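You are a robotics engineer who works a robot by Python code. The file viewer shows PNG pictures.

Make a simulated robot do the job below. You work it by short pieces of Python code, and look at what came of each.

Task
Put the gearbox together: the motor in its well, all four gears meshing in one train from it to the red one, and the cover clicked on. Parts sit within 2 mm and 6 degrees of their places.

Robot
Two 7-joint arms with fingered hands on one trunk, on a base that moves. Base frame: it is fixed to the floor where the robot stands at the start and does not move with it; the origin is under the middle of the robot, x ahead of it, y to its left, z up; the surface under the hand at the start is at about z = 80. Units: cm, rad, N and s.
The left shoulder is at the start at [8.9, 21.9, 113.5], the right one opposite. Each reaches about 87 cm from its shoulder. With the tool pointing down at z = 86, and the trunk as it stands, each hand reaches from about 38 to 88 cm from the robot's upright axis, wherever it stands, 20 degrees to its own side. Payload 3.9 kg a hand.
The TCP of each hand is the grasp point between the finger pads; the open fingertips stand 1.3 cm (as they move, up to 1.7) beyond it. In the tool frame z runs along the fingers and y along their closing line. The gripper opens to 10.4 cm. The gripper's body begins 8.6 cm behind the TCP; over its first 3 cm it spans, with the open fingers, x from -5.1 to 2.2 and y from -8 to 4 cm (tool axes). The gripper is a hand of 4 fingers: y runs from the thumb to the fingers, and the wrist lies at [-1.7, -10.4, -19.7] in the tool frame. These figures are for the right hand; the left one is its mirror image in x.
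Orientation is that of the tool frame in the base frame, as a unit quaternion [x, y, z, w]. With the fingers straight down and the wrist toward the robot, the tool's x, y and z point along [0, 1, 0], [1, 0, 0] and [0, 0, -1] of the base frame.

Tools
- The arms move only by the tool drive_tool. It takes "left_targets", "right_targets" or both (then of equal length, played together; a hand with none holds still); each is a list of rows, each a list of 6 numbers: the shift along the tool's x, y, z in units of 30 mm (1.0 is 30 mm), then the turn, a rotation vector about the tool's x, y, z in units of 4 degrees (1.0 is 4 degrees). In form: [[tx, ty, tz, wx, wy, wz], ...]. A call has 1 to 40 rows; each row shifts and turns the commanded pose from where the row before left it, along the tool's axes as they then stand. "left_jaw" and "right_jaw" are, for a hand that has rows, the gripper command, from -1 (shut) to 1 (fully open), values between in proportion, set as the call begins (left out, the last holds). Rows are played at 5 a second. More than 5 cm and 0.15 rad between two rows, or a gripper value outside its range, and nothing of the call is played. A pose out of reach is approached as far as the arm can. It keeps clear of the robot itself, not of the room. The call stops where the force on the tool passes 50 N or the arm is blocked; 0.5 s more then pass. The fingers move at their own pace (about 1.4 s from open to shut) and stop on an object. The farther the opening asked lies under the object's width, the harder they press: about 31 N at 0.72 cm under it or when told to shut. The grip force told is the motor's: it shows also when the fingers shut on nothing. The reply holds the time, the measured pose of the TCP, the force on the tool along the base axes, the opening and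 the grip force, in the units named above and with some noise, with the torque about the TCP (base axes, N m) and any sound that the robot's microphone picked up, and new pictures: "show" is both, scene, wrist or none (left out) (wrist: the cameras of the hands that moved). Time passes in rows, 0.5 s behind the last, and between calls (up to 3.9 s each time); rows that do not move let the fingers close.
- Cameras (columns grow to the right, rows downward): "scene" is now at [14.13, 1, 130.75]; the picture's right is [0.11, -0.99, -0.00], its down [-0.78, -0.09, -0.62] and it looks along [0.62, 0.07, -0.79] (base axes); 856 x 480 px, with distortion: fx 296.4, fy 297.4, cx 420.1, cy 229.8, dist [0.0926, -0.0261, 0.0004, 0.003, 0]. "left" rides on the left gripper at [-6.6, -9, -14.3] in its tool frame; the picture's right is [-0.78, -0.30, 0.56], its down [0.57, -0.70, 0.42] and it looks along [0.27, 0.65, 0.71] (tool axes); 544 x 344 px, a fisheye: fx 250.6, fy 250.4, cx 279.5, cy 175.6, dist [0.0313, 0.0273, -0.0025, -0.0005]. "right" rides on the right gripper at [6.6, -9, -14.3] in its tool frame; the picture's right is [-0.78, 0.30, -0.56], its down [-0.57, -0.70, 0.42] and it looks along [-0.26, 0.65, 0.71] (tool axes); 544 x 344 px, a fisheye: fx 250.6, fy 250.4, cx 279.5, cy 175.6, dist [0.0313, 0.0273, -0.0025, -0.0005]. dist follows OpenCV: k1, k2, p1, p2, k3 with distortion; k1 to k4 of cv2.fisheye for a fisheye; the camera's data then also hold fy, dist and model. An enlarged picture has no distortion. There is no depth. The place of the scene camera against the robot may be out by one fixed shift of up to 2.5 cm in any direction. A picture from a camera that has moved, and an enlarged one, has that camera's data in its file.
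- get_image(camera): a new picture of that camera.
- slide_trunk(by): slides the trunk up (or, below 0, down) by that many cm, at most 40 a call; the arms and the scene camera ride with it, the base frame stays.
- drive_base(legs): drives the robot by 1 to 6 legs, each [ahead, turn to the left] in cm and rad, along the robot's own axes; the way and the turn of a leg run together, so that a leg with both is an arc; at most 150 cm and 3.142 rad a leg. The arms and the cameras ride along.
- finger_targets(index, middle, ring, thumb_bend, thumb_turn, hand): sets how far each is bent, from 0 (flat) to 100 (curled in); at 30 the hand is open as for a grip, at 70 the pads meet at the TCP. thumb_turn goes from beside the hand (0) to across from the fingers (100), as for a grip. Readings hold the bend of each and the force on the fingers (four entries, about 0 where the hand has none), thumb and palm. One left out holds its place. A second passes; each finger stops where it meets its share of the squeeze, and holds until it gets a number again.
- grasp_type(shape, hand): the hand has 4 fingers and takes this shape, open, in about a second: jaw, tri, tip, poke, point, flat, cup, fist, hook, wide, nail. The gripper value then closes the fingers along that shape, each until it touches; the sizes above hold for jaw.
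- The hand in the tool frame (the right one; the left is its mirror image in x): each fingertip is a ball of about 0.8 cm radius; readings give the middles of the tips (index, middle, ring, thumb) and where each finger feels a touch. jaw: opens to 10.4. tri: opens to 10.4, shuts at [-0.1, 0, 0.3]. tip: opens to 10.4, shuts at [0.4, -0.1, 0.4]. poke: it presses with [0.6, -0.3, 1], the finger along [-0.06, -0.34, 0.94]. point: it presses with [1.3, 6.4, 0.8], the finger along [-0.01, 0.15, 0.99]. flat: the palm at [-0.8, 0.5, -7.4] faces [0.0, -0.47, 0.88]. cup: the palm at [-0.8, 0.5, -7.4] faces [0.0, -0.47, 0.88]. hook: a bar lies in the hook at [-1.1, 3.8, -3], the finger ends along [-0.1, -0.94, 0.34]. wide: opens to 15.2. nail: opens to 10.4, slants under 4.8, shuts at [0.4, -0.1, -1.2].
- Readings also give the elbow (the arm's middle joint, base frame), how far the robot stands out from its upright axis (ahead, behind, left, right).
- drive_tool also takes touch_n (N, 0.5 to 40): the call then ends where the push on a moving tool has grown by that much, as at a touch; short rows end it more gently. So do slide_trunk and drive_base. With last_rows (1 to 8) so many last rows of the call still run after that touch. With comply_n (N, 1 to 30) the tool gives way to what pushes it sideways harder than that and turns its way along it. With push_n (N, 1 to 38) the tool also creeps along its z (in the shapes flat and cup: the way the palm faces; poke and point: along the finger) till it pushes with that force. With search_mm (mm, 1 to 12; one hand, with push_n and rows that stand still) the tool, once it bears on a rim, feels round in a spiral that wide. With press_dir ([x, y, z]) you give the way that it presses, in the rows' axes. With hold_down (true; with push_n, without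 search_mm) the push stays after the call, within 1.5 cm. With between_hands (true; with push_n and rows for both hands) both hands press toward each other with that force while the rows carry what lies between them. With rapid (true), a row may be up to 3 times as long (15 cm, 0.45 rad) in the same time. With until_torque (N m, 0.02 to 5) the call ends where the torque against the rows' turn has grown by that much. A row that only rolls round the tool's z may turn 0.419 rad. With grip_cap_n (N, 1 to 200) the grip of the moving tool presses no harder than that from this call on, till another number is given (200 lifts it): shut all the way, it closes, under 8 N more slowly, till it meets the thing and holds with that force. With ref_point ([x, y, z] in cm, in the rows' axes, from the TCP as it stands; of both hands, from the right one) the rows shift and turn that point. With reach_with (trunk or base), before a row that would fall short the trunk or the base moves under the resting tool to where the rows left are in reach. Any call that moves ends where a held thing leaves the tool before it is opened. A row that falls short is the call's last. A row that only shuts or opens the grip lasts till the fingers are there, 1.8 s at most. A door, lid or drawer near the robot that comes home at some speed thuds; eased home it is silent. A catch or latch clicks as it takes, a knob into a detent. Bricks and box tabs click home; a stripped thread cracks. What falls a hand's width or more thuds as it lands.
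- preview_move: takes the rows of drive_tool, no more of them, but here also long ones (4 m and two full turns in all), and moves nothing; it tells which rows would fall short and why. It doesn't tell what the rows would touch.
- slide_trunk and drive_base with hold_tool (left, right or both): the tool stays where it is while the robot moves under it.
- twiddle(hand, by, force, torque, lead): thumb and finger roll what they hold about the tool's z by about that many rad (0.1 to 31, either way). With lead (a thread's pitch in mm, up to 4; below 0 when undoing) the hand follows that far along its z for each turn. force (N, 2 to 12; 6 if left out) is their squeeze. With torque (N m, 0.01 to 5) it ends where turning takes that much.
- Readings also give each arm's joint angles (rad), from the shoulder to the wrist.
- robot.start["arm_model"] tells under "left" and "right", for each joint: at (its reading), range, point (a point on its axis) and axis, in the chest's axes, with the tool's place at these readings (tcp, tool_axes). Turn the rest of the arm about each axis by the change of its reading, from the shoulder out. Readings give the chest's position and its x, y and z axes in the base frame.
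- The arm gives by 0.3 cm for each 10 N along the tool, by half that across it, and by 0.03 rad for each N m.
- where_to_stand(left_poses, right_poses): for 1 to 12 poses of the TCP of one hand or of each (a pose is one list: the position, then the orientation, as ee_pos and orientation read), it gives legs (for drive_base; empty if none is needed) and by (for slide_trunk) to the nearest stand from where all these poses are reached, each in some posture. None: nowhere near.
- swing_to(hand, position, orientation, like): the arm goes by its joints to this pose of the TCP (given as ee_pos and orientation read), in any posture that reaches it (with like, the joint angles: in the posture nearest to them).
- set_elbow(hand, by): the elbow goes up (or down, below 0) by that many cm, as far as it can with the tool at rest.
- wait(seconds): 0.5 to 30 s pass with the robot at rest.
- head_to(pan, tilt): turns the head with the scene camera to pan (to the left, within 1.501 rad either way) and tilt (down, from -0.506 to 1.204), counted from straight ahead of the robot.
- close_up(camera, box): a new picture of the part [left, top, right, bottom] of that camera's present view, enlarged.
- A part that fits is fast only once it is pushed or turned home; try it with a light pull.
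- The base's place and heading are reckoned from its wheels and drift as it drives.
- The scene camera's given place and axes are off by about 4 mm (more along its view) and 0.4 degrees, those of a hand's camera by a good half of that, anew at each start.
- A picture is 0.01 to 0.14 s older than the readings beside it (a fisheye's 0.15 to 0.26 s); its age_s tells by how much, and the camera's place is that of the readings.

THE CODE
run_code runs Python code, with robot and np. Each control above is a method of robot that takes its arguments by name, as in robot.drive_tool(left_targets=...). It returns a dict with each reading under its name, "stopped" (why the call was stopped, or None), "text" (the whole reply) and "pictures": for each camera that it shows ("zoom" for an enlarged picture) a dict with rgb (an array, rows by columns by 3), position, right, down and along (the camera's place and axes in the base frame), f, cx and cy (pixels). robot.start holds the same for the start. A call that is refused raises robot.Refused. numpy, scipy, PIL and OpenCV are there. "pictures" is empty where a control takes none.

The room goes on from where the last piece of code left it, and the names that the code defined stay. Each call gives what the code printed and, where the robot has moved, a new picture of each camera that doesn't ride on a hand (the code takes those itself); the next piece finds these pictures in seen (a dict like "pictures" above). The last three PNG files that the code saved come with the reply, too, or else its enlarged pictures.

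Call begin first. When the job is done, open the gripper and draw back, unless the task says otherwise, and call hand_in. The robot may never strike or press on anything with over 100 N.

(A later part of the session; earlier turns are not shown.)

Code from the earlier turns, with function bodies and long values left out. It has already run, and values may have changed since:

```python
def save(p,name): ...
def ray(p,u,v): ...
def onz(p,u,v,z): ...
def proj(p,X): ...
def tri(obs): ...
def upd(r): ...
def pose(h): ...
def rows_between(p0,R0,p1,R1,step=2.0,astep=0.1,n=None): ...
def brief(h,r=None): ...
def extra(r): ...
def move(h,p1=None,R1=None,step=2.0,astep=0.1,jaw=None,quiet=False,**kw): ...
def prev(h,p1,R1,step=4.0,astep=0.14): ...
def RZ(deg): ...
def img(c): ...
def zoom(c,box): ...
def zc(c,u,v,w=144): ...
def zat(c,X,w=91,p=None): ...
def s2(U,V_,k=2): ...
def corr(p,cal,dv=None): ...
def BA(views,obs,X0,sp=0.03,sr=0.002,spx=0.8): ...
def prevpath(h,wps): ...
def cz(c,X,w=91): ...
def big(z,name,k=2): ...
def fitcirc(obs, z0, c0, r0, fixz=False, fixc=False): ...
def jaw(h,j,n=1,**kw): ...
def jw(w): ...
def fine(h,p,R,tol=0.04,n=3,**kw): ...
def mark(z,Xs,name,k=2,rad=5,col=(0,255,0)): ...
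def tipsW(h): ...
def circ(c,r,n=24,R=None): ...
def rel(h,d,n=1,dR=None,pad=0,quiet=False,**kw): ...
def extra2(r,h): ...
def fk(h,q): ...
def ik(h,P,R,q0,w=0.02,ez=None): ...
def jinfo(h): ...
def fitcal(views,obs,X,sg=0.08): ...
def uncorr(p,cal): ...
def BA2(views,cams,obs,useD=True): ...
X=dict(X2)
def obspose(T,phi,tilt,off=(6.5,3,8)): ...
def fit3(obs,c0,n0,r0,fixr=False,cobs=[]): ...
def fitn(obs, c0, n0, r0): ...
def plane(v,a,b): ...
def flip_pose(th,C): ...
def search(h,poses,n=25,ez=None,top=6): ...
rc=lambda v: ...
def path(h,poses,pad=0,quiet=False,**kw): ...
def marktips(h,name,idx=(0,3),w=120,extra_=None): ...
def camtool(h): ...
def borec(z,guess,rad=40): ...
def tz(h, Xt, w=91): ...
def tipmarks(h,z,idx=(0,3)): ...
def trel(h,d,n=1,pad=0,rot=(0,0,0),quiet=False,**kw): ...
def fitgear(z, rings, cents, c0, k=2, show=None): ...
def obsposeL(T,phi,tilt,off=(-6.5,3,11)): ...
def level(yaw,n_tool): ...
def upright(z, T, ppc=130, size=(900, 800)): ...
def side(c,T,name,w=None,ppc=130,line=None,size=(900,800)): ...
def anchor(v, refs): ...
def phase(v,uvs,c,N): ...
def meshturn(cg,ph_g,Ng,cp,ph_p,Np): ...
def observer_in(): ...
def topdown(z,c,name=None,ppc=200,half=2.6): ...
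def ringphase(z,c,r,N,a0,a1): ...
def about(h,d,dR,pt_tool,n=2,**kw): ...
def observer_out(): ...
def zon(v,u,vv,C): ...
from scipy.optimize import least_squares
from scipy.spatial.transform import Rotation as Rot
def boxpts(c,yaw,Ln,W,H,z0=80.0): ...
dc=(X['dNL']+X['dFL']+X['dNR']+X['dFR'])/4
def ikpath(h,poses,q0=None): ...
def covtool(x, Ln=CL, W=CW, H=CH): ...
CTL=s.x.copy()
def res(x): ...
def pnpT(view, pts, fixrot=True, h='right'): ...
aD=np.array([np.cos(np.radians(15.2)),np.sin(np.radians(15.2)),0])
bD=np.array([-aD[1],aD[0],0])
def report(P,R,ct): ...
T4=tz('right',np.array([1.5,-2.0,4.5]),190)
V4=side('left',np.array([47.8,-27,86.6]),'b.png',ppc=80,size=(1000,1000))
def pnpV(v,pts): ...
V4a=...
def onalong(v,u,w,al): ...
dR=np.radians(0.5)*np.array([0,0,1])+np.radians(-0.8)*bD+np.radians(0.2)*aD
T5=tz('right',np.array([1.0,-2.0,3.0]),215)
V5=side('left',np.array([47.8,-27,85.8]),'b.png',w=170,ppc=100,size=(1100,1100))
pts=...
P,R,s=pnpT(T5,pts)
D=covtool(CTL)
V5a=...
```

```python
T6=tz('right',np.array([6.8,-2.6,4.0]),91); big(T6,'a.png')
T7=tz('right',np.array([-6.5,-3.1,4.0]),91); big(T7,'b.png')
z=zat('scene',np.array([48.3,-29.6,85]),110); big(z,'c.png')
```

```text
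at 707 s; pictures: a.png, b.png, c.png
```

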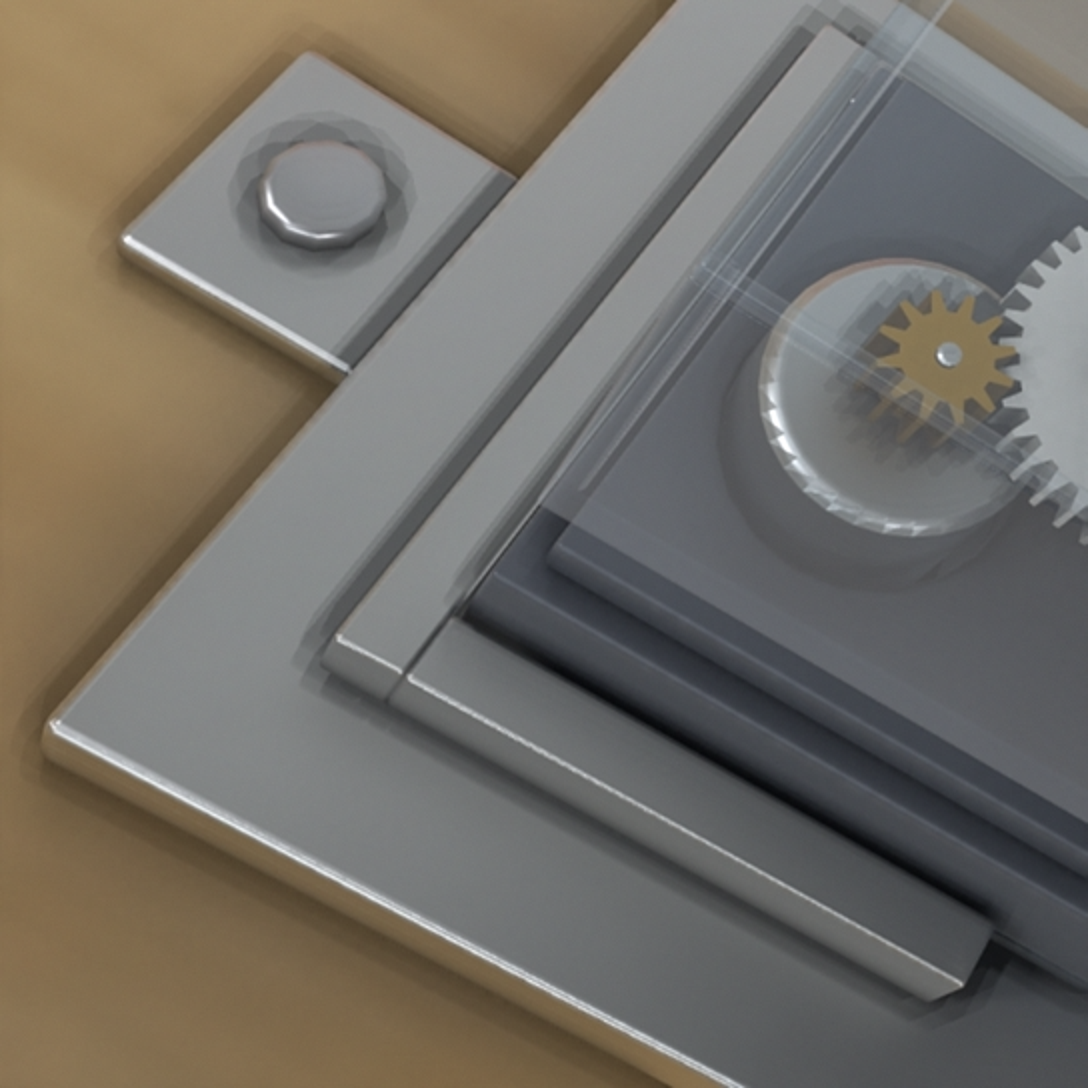

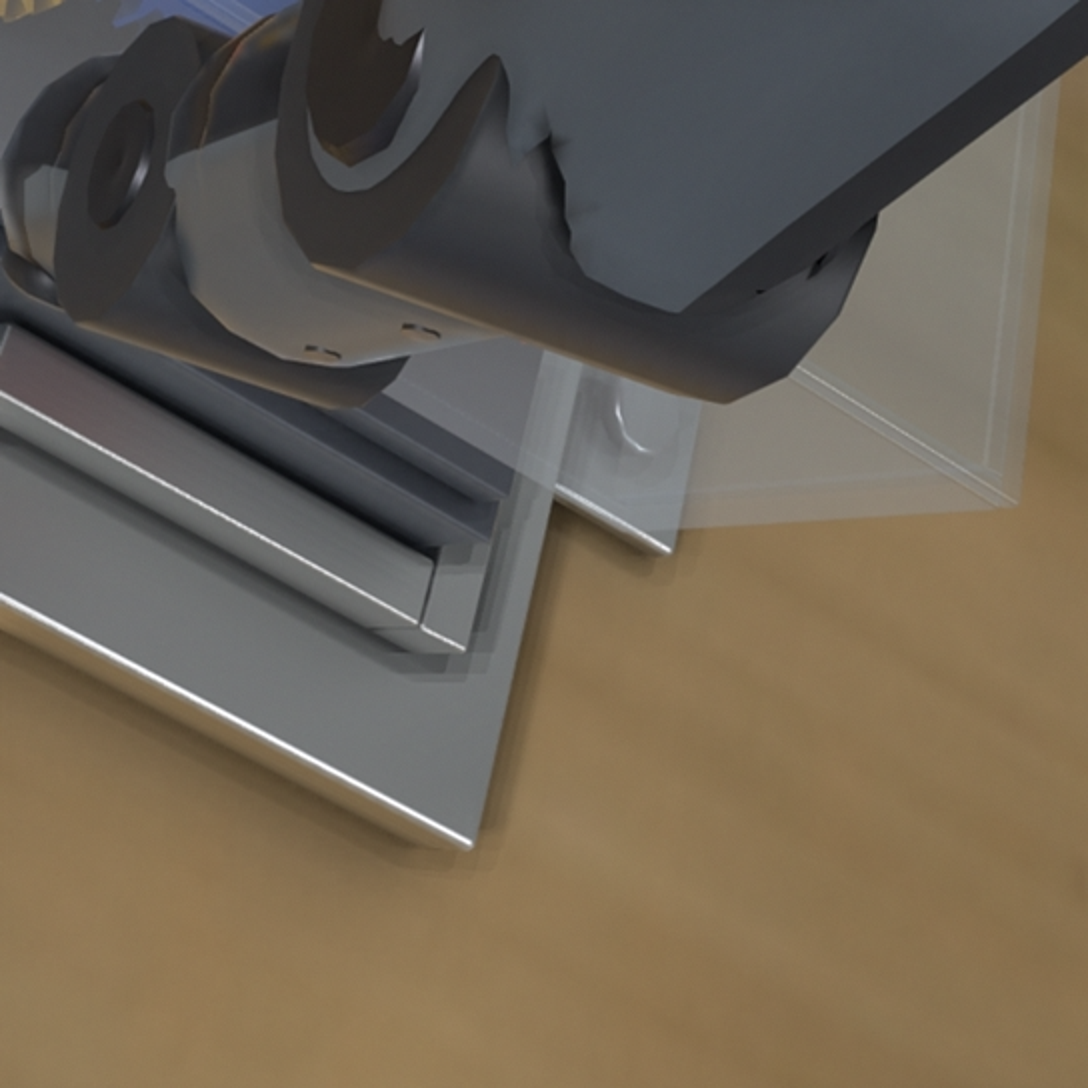

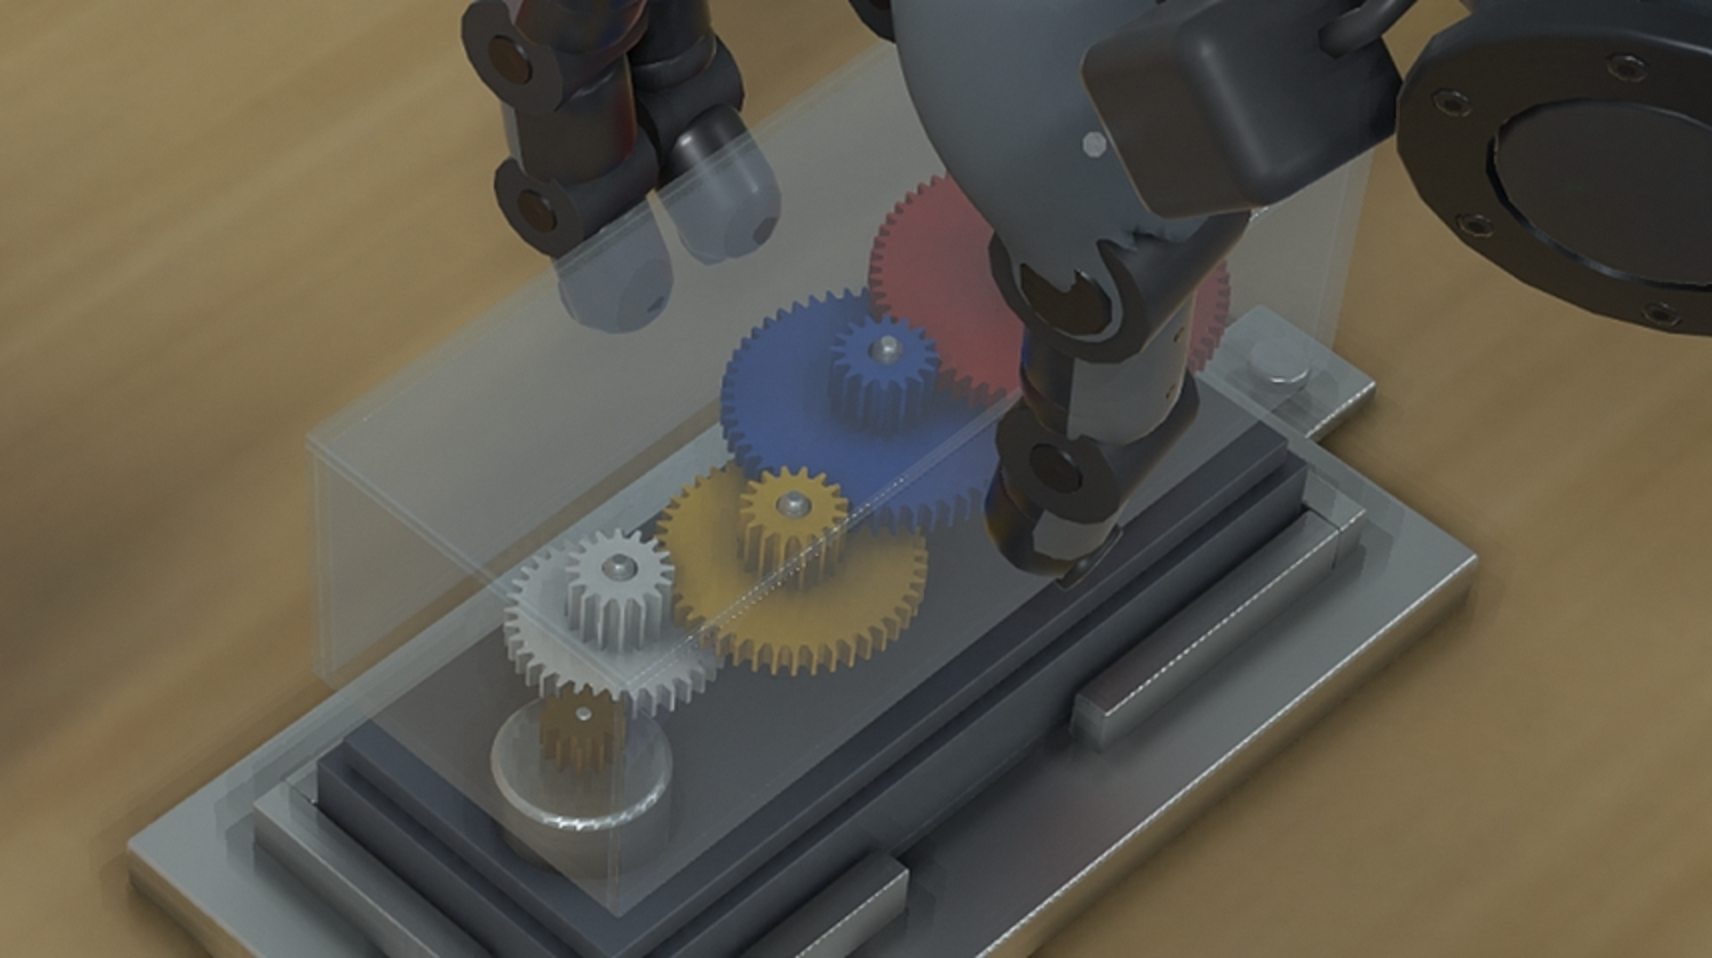

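```python
Pn,Rn=pose('right')
Rm=Rn.as_matrix()
def hw(view,uv,zw,P=P,R=R):
    # pixel of a tool-frame view -> housing coordinates at world height zw
    o=P+R@np.array(view['position']); u,v_=s2(*uv)
    d=R@(np.array(view['along'])+np.array(view['right'])*(u-view['cx'])/view['f']+np.array(view['down'])*(v_-view['cy'])/view['f'])
    W=o+d*(zw-o[2])/d[2]
    return np.round([np.dot(W-dc,aD),np.dot(W-dc,bD),W[2]],2)
for nm,uv,zw in [('cover bNL',(541,506),84.58),('cover tNL',(697,263),89.2),('ledge NL',(495,568),82.68),('ledge foot',(466,607),81.7),('deck NL',(556,541),83.16)]:
    print(nm,hw(T6,uv,zw))
for nm,uv,zw in [('cover bNR',(633,533),84.6),('cover tNR',(1019,505),89.2),('ledge NR',(490,540),82.68),('deck NR',(510,497),83.16)]:
    print(nm,hw(T7,uv,zw))
```

```text
cover bNL [-2.88  7.03 84.58]
cover tNL [-2.89  7.11 89.2 ]
ledge NL [-2.79  7.04 82.68]
ledge foot [-2.84  7.04 81.7 ]
deck NL [-2.55  6.8  83.16]
cover bNR [-2.73 -7.26 84.6 ]
cover tNR [-2.76 -7.09 89.2 ]
ledge NR [-2.78 -7.14 82.68]
deck NR [-2.51 -6.91 83.16]
at 707 s; pictures: none, as the robot has not moved
```

```python
r=rel('right',0.01*bD-0.01*aD+np.array([0,0,-1.2]),n=14,touch_n=1.5)
V6=side('left',np.array([47.8,-27,85.3]),'b.png',w=170,ppc=100,size=(1100,1100))
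T6=tz('right',np.array([6.8,-2.6,3.0]),91); big(T6,'a.png')
```

```text
right t 710.8 pos [49.19, -30.84, 86.56] q [0.604, 0.797, 0.002, 0.004] F [0.6, -0.9, -1.1] T [-0.01, -0.03, -0.02] w 5.0 g 12.5 stop None
  > right_touch: [[0.97, 2.6, 0.37], [-1.1, 2.65, 0.34], -, [-0.01, -3.23, 0.31]]
at 711 s; pictures: scene, b.png, a.png
```

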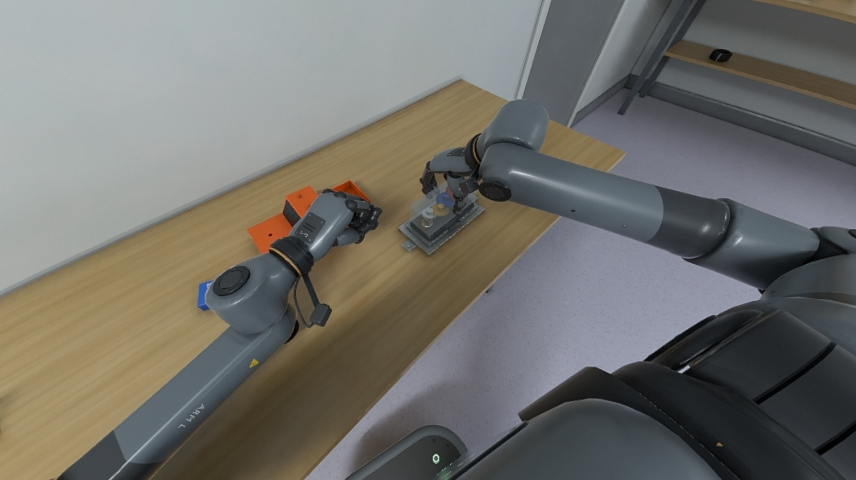

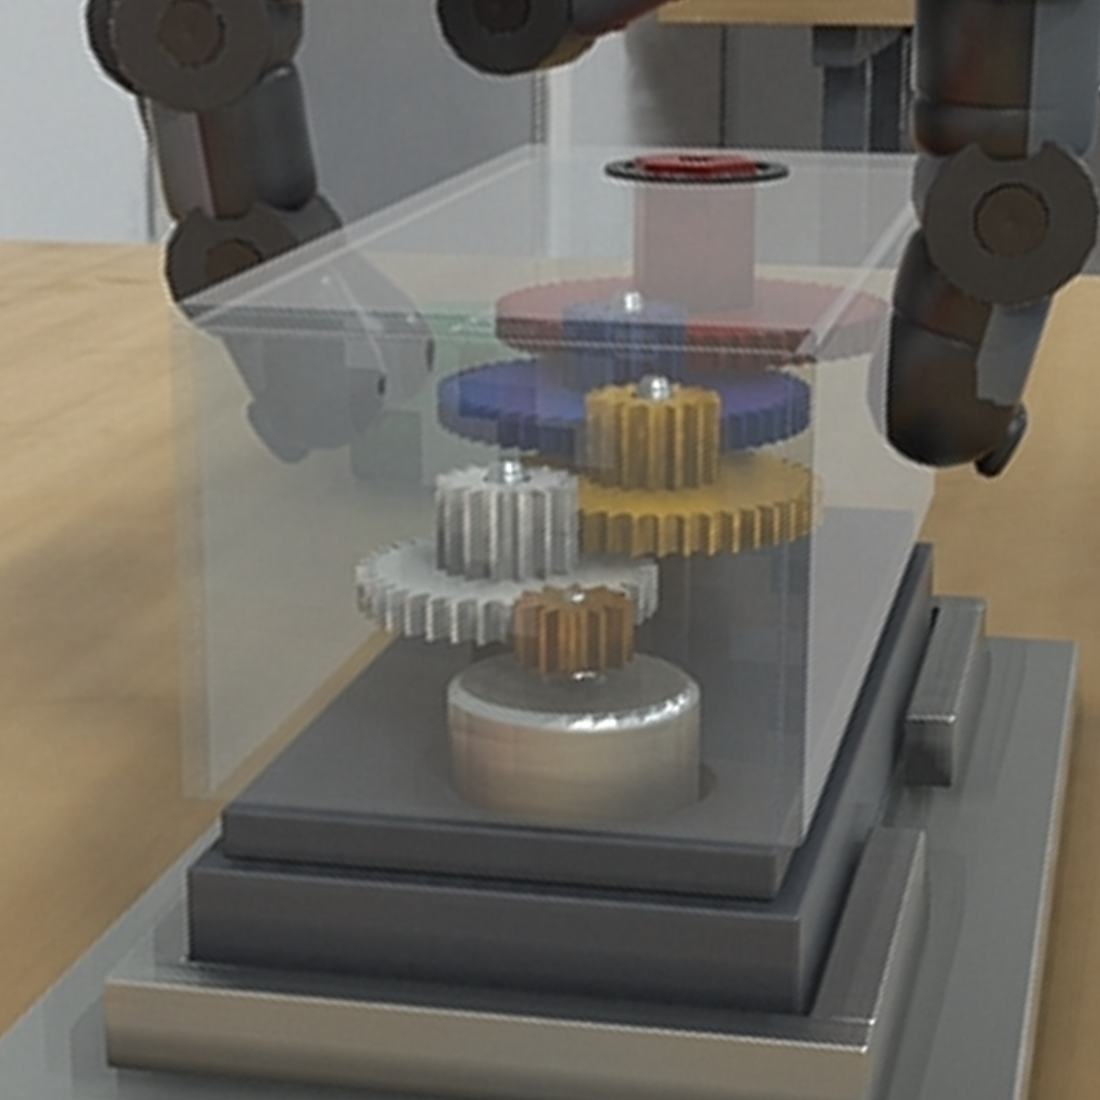

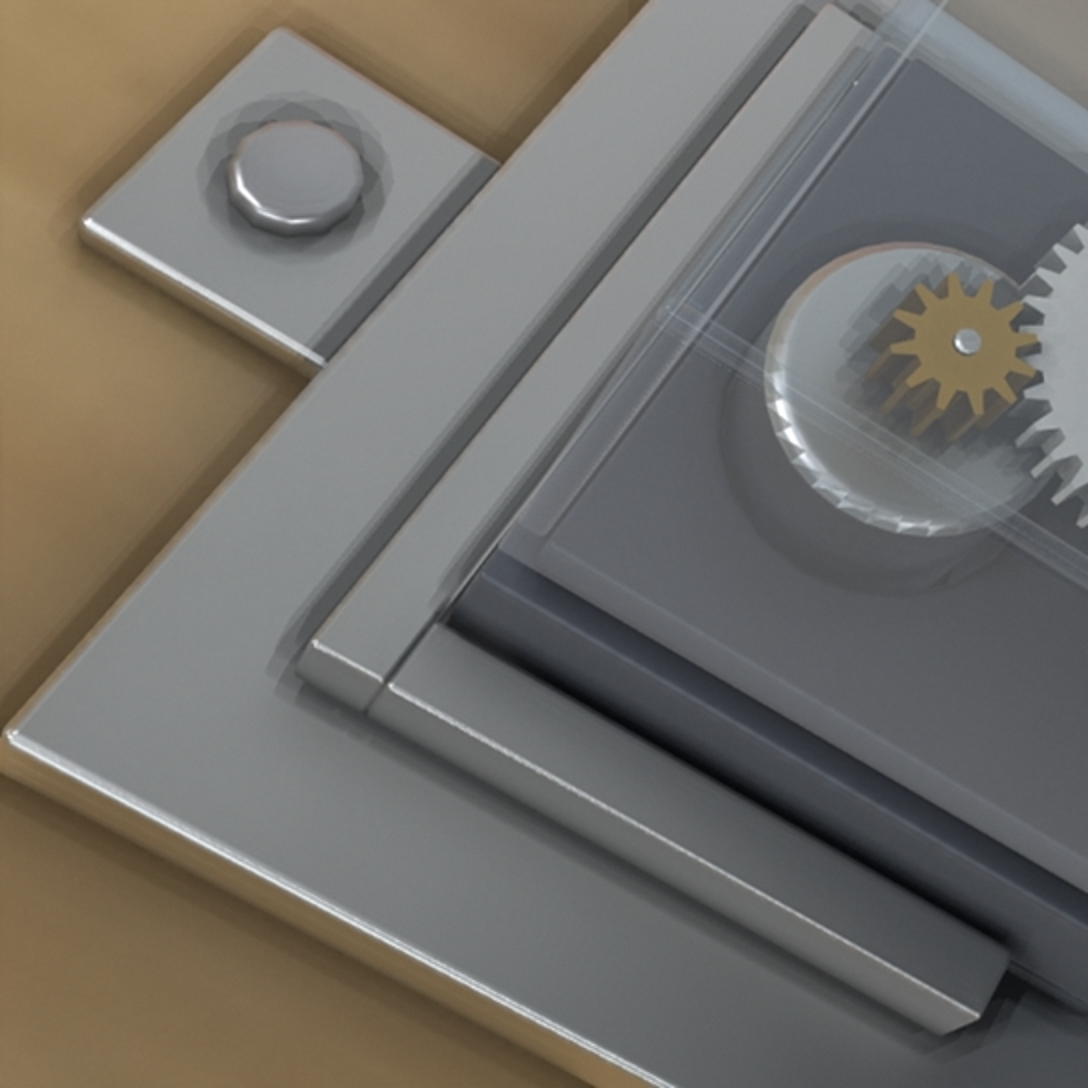

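```python
r=rel('right',[0,0,-1.0],n=16,touch_n=3)
print(r['text'][-600:])
V7=side('left',np.array([47.8,-27,85.3]),'b.png',w=170,ppc=100,size=(1100,1100))
T7=tz('right',np.array([1.0,-2.0,3.0]),215); big(T7,'a.png')
```

```text
right t 714.2 pos [49.13, -30.76, 85.91] q [0.604, 0.797, 0.002, 0.004] F [-0.5, -1.2, 1.6] T [-0.03, 0.04, -0.02] w 5.01 g 11.9 stop stopped in row 15 (right hand): the force on the tool changed by as much as was asked; the commanded pose now lies on the row's line, as far along as the tool got
  > right_touch: [[1.03, 2.65, 0.36], [-1.19, 2.62, 0.43], -, [0.06, -3.18, 0.24]]
  > heard: snap
26, 1.253, -0.082, 2.306, 0.915, -1.038, 0.476]
right_elbow: [7.53, -49.81, 102.82]
right joints allow a turn about the tool's z of: [2.094, -3.665]
trunk travel left (down, up): [-57.5, 36.5]
robot x, y, heading: [-0.03, 0.1, 0.003]
stands out: [56.1, 23.5, 41.5, 57.6]
chest position: [0.04, -0.02, 112.26]
chest axes: [[1.0, -0.0001, 0.0001], [0.0001, 1.0, 0.0001], [-0.0001, -0.0001, 1.0]]
head pan, tilt: [-0.501, 0.902]
heard: snap
stopped in row 15 (right hand): the force on the tool changed by as much as was asked; the commanded pose now lies on the row's line, as far along as the tool got
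at 714 s; pictures: scene, b.png, a.png
```

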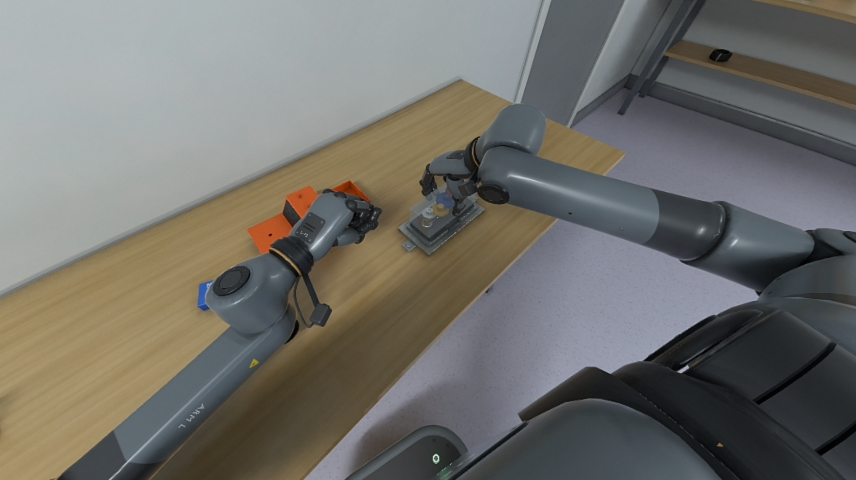

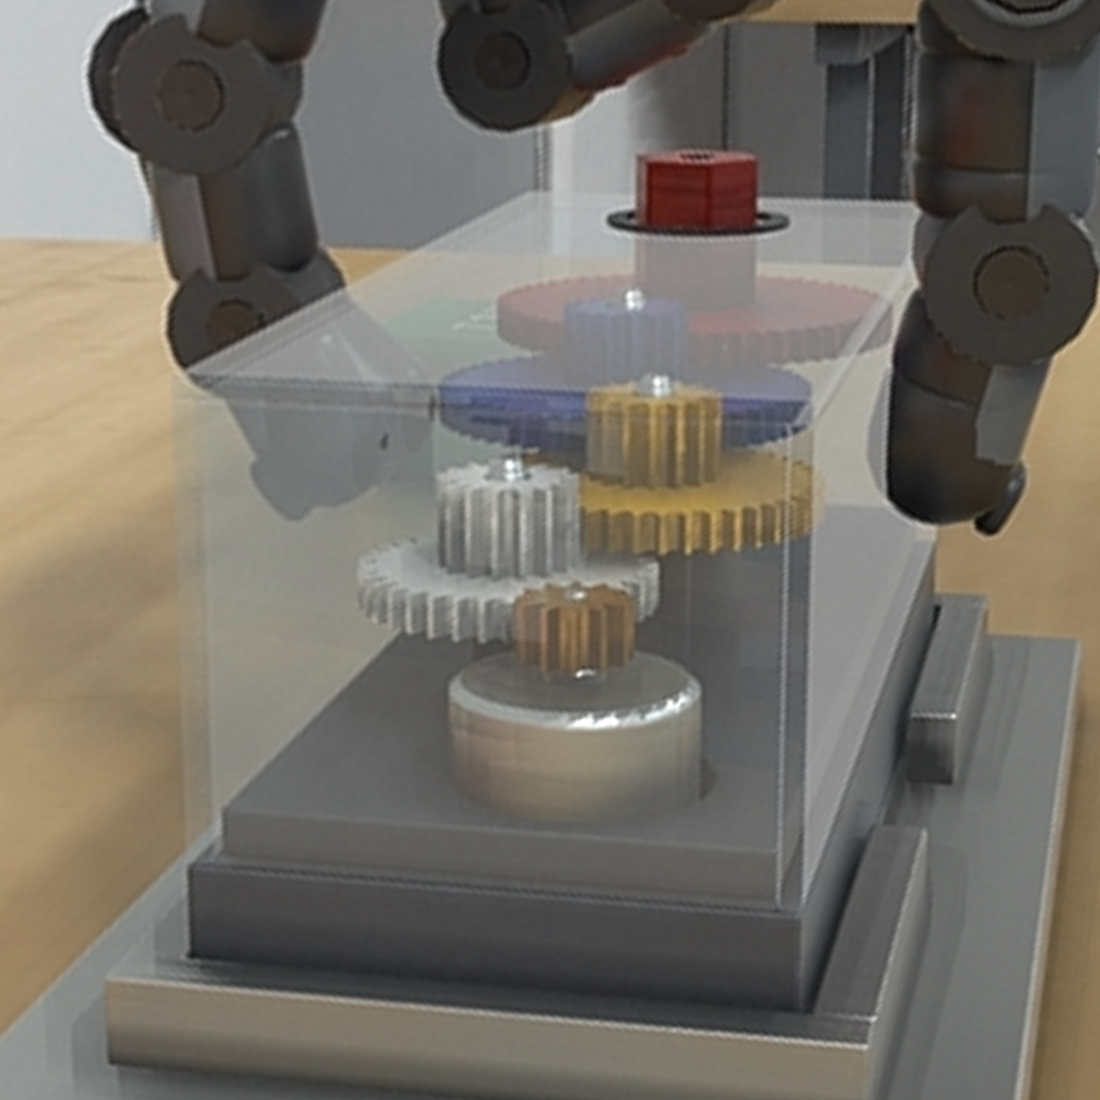

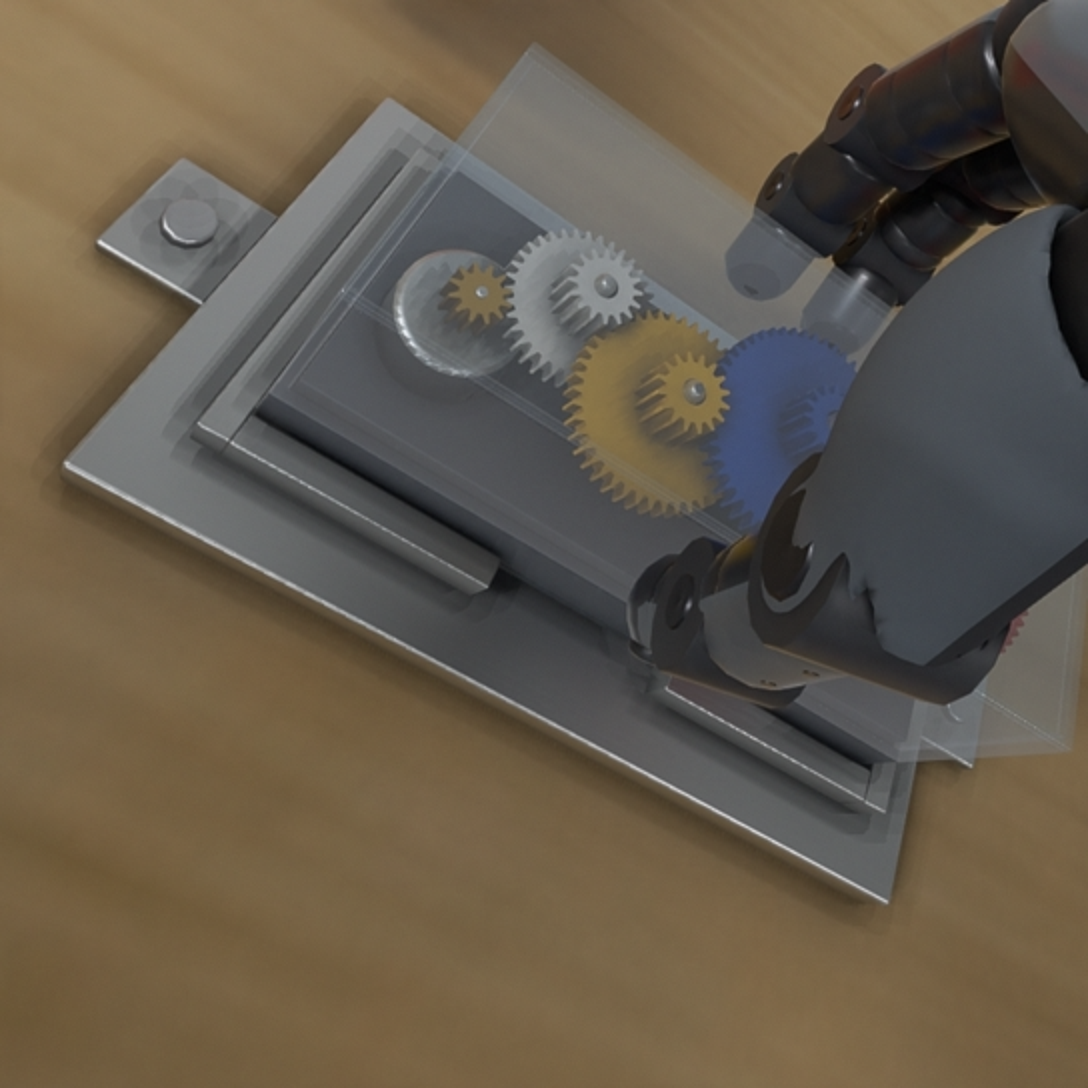

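```python
Va=side('left',np.array([46.6,-24.2,82.8]),'a.png',w=110,ppc=140,size=(1100,500))
r=jaw('right',-1,n=3,grip_cap_n=18)
r=rel('right',[0,0,-0.5],n=10,touch_n=9)
print(r.get('heard'))
r=robot.wait(seconds=0.6); upd(r); print(r.get('right_mean force'), r.get('heard'))
Vb=side('left',np.array([46.6,-24.2,82.8]),'b.png',w=110,ppc=140,size=(1100,500))
```

```text
right t 717.8 pos [49.24, -30.89, 85.73] q [0.604, 0.797, 0.001, 0.006] F [-0.1, -1.8, 7.6] T [-0.05, 0.14, -0.02] w 4.99 g 17.9 stop None
  > right_touch: [[1.01, 2.58, 0.39], [-1.11, 2.62, 0.32], -, [0.02, -3.2, 0.35]]
None
[-0.6, -1.16, 7.37] None
at 718 s; pictures: scene, a.png, b.png
```

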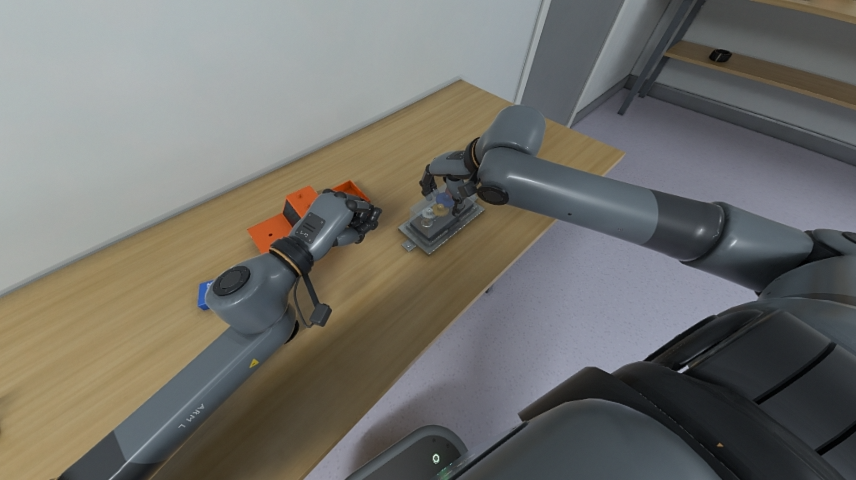

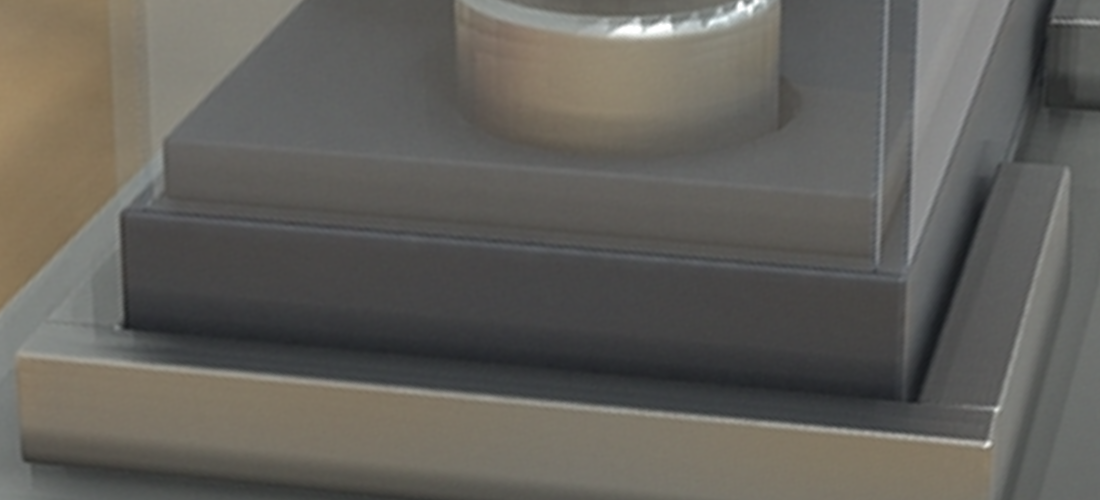

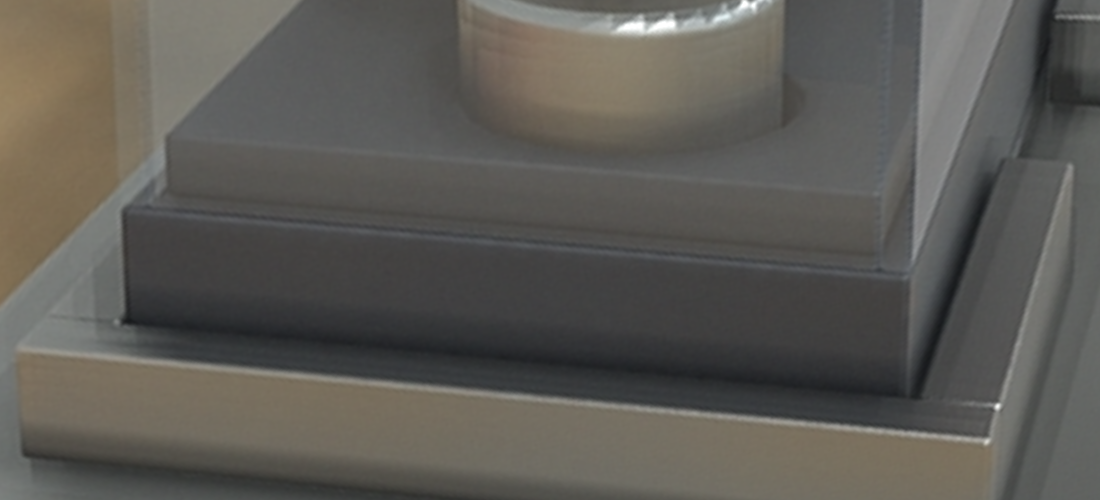

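```python
r=rel('right',[0,0,0.52],n=6,pad=3)
F0=r.get('right_mean force')
r=rel('right',[0,0,0.25],n=6,pad=3,touch_n=3)
print(r.get('heard'))
r=robot.wait(seconds=0.6); upd(r); print(F0, r.get('right_mean force'), r.get('heard'))
Vc=side('left',np.array([46.6,-24.2,82.8]),'b.png',w=110,ppc=140,size=(1100,500))
```

```text
right t 720.7 pos [49.22, -30.77, 85.95] q [0.605, 0.796, 0.001, 0.004] F [-0.6, 0.5, -2.2] T [-0.01, 0.01, 0.03] w 4.95 g 18.0 stop None
  > right_mean force: [-0.32, 0.23, -1.52]
  > right_touch: [[1.01, 2.63, 0.4], [-1.04, 2.59, 0.39], -, [-0.07, -3.25, 0.36]]
right t 723.0 pos [49.24, -30.75, 86.06] q [0.604, 0.797, 0.001, 0.004] F [0.3, -0.4, -1.9] T [-0.03, 0.01, 0.03] w 4.94 g 18.2 stop None
  > right_mean force: [-0.59, -0.02, -2.07]
  > right_touch: [[0.99, 2.61, 0.32], [-1.06, 2.56, 0.43], -, [-0.03, -3.2, 0.34]]
None
[-0.32, 0.23, -1.52] [-0.72, -0.22, -1.94] None
at 724 s; pictures: scene, b.png
```

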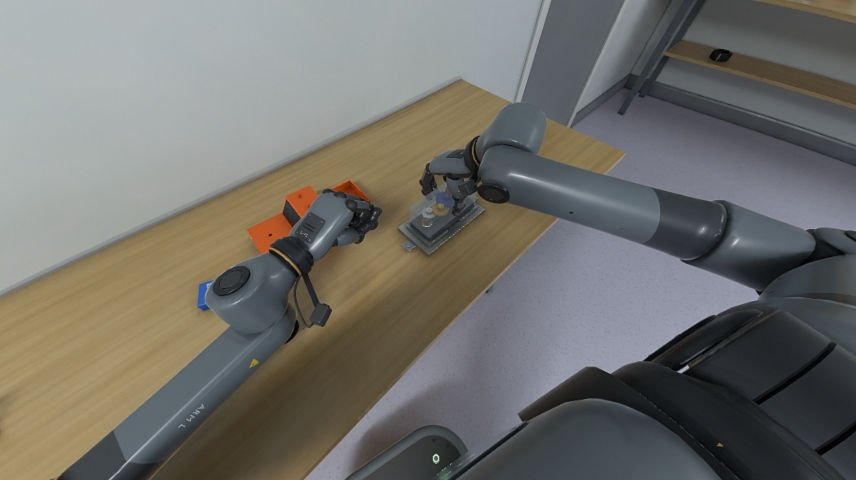

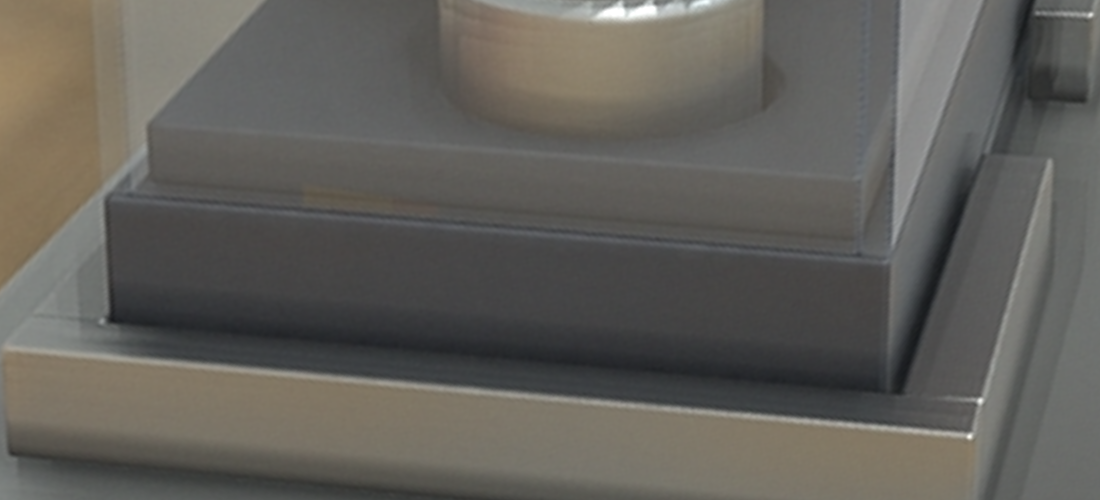

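```python
r=rel('right',[0,0,-0.45],n=8,pad=3,touch_n=5)
print(r.get('heard'))
r=jaw('right',jw(8.2),n=6); print(r.get('heard'))
r=rel('right',[0,0,8],n=10,touch_n=3); print(r.get('heard'))
robot.wait(seconds=0.5)
V8=side('left',np.array([47.8,-27,85.0]),'a.png',w=170,ppc=100,size=(1100,1100))
z=cz('right',np.array([48.8,-30.8,85]),170); big(z,'b.png')
zs=zat('scene',np.array([48.3,-29.6,84.5]),115); big(zs,'c.png')
```

```text
right t 726.3 pos [49.16, -30.87, 86.01] q [0.605, 0.796, 0.001, 0.004] F [-0.4, 0.6, 2.2] T [-0.01, 0.08, -0.03] w 4.98 g 18.0 stop None
  > right_mean force: [-0.31, -0.15, 2.29]
  > right_touch: [[1.03, 2.6, 0.44], [-1.09, 2.52, 0.24], -, [-0.01, -3.27, 0.28]]
None
None
right t 732.4 pos [49.21, -30.87, 93.72] q [0.605, 0.796, 0.001, 0.005] F [-0.4, 0.2, 0.9] T [-0.04, -0.01, 0.02] w 8.18 g 0.0 stop None
None
at 733 s; pictures: scene, a.png, b.png, c.png
```

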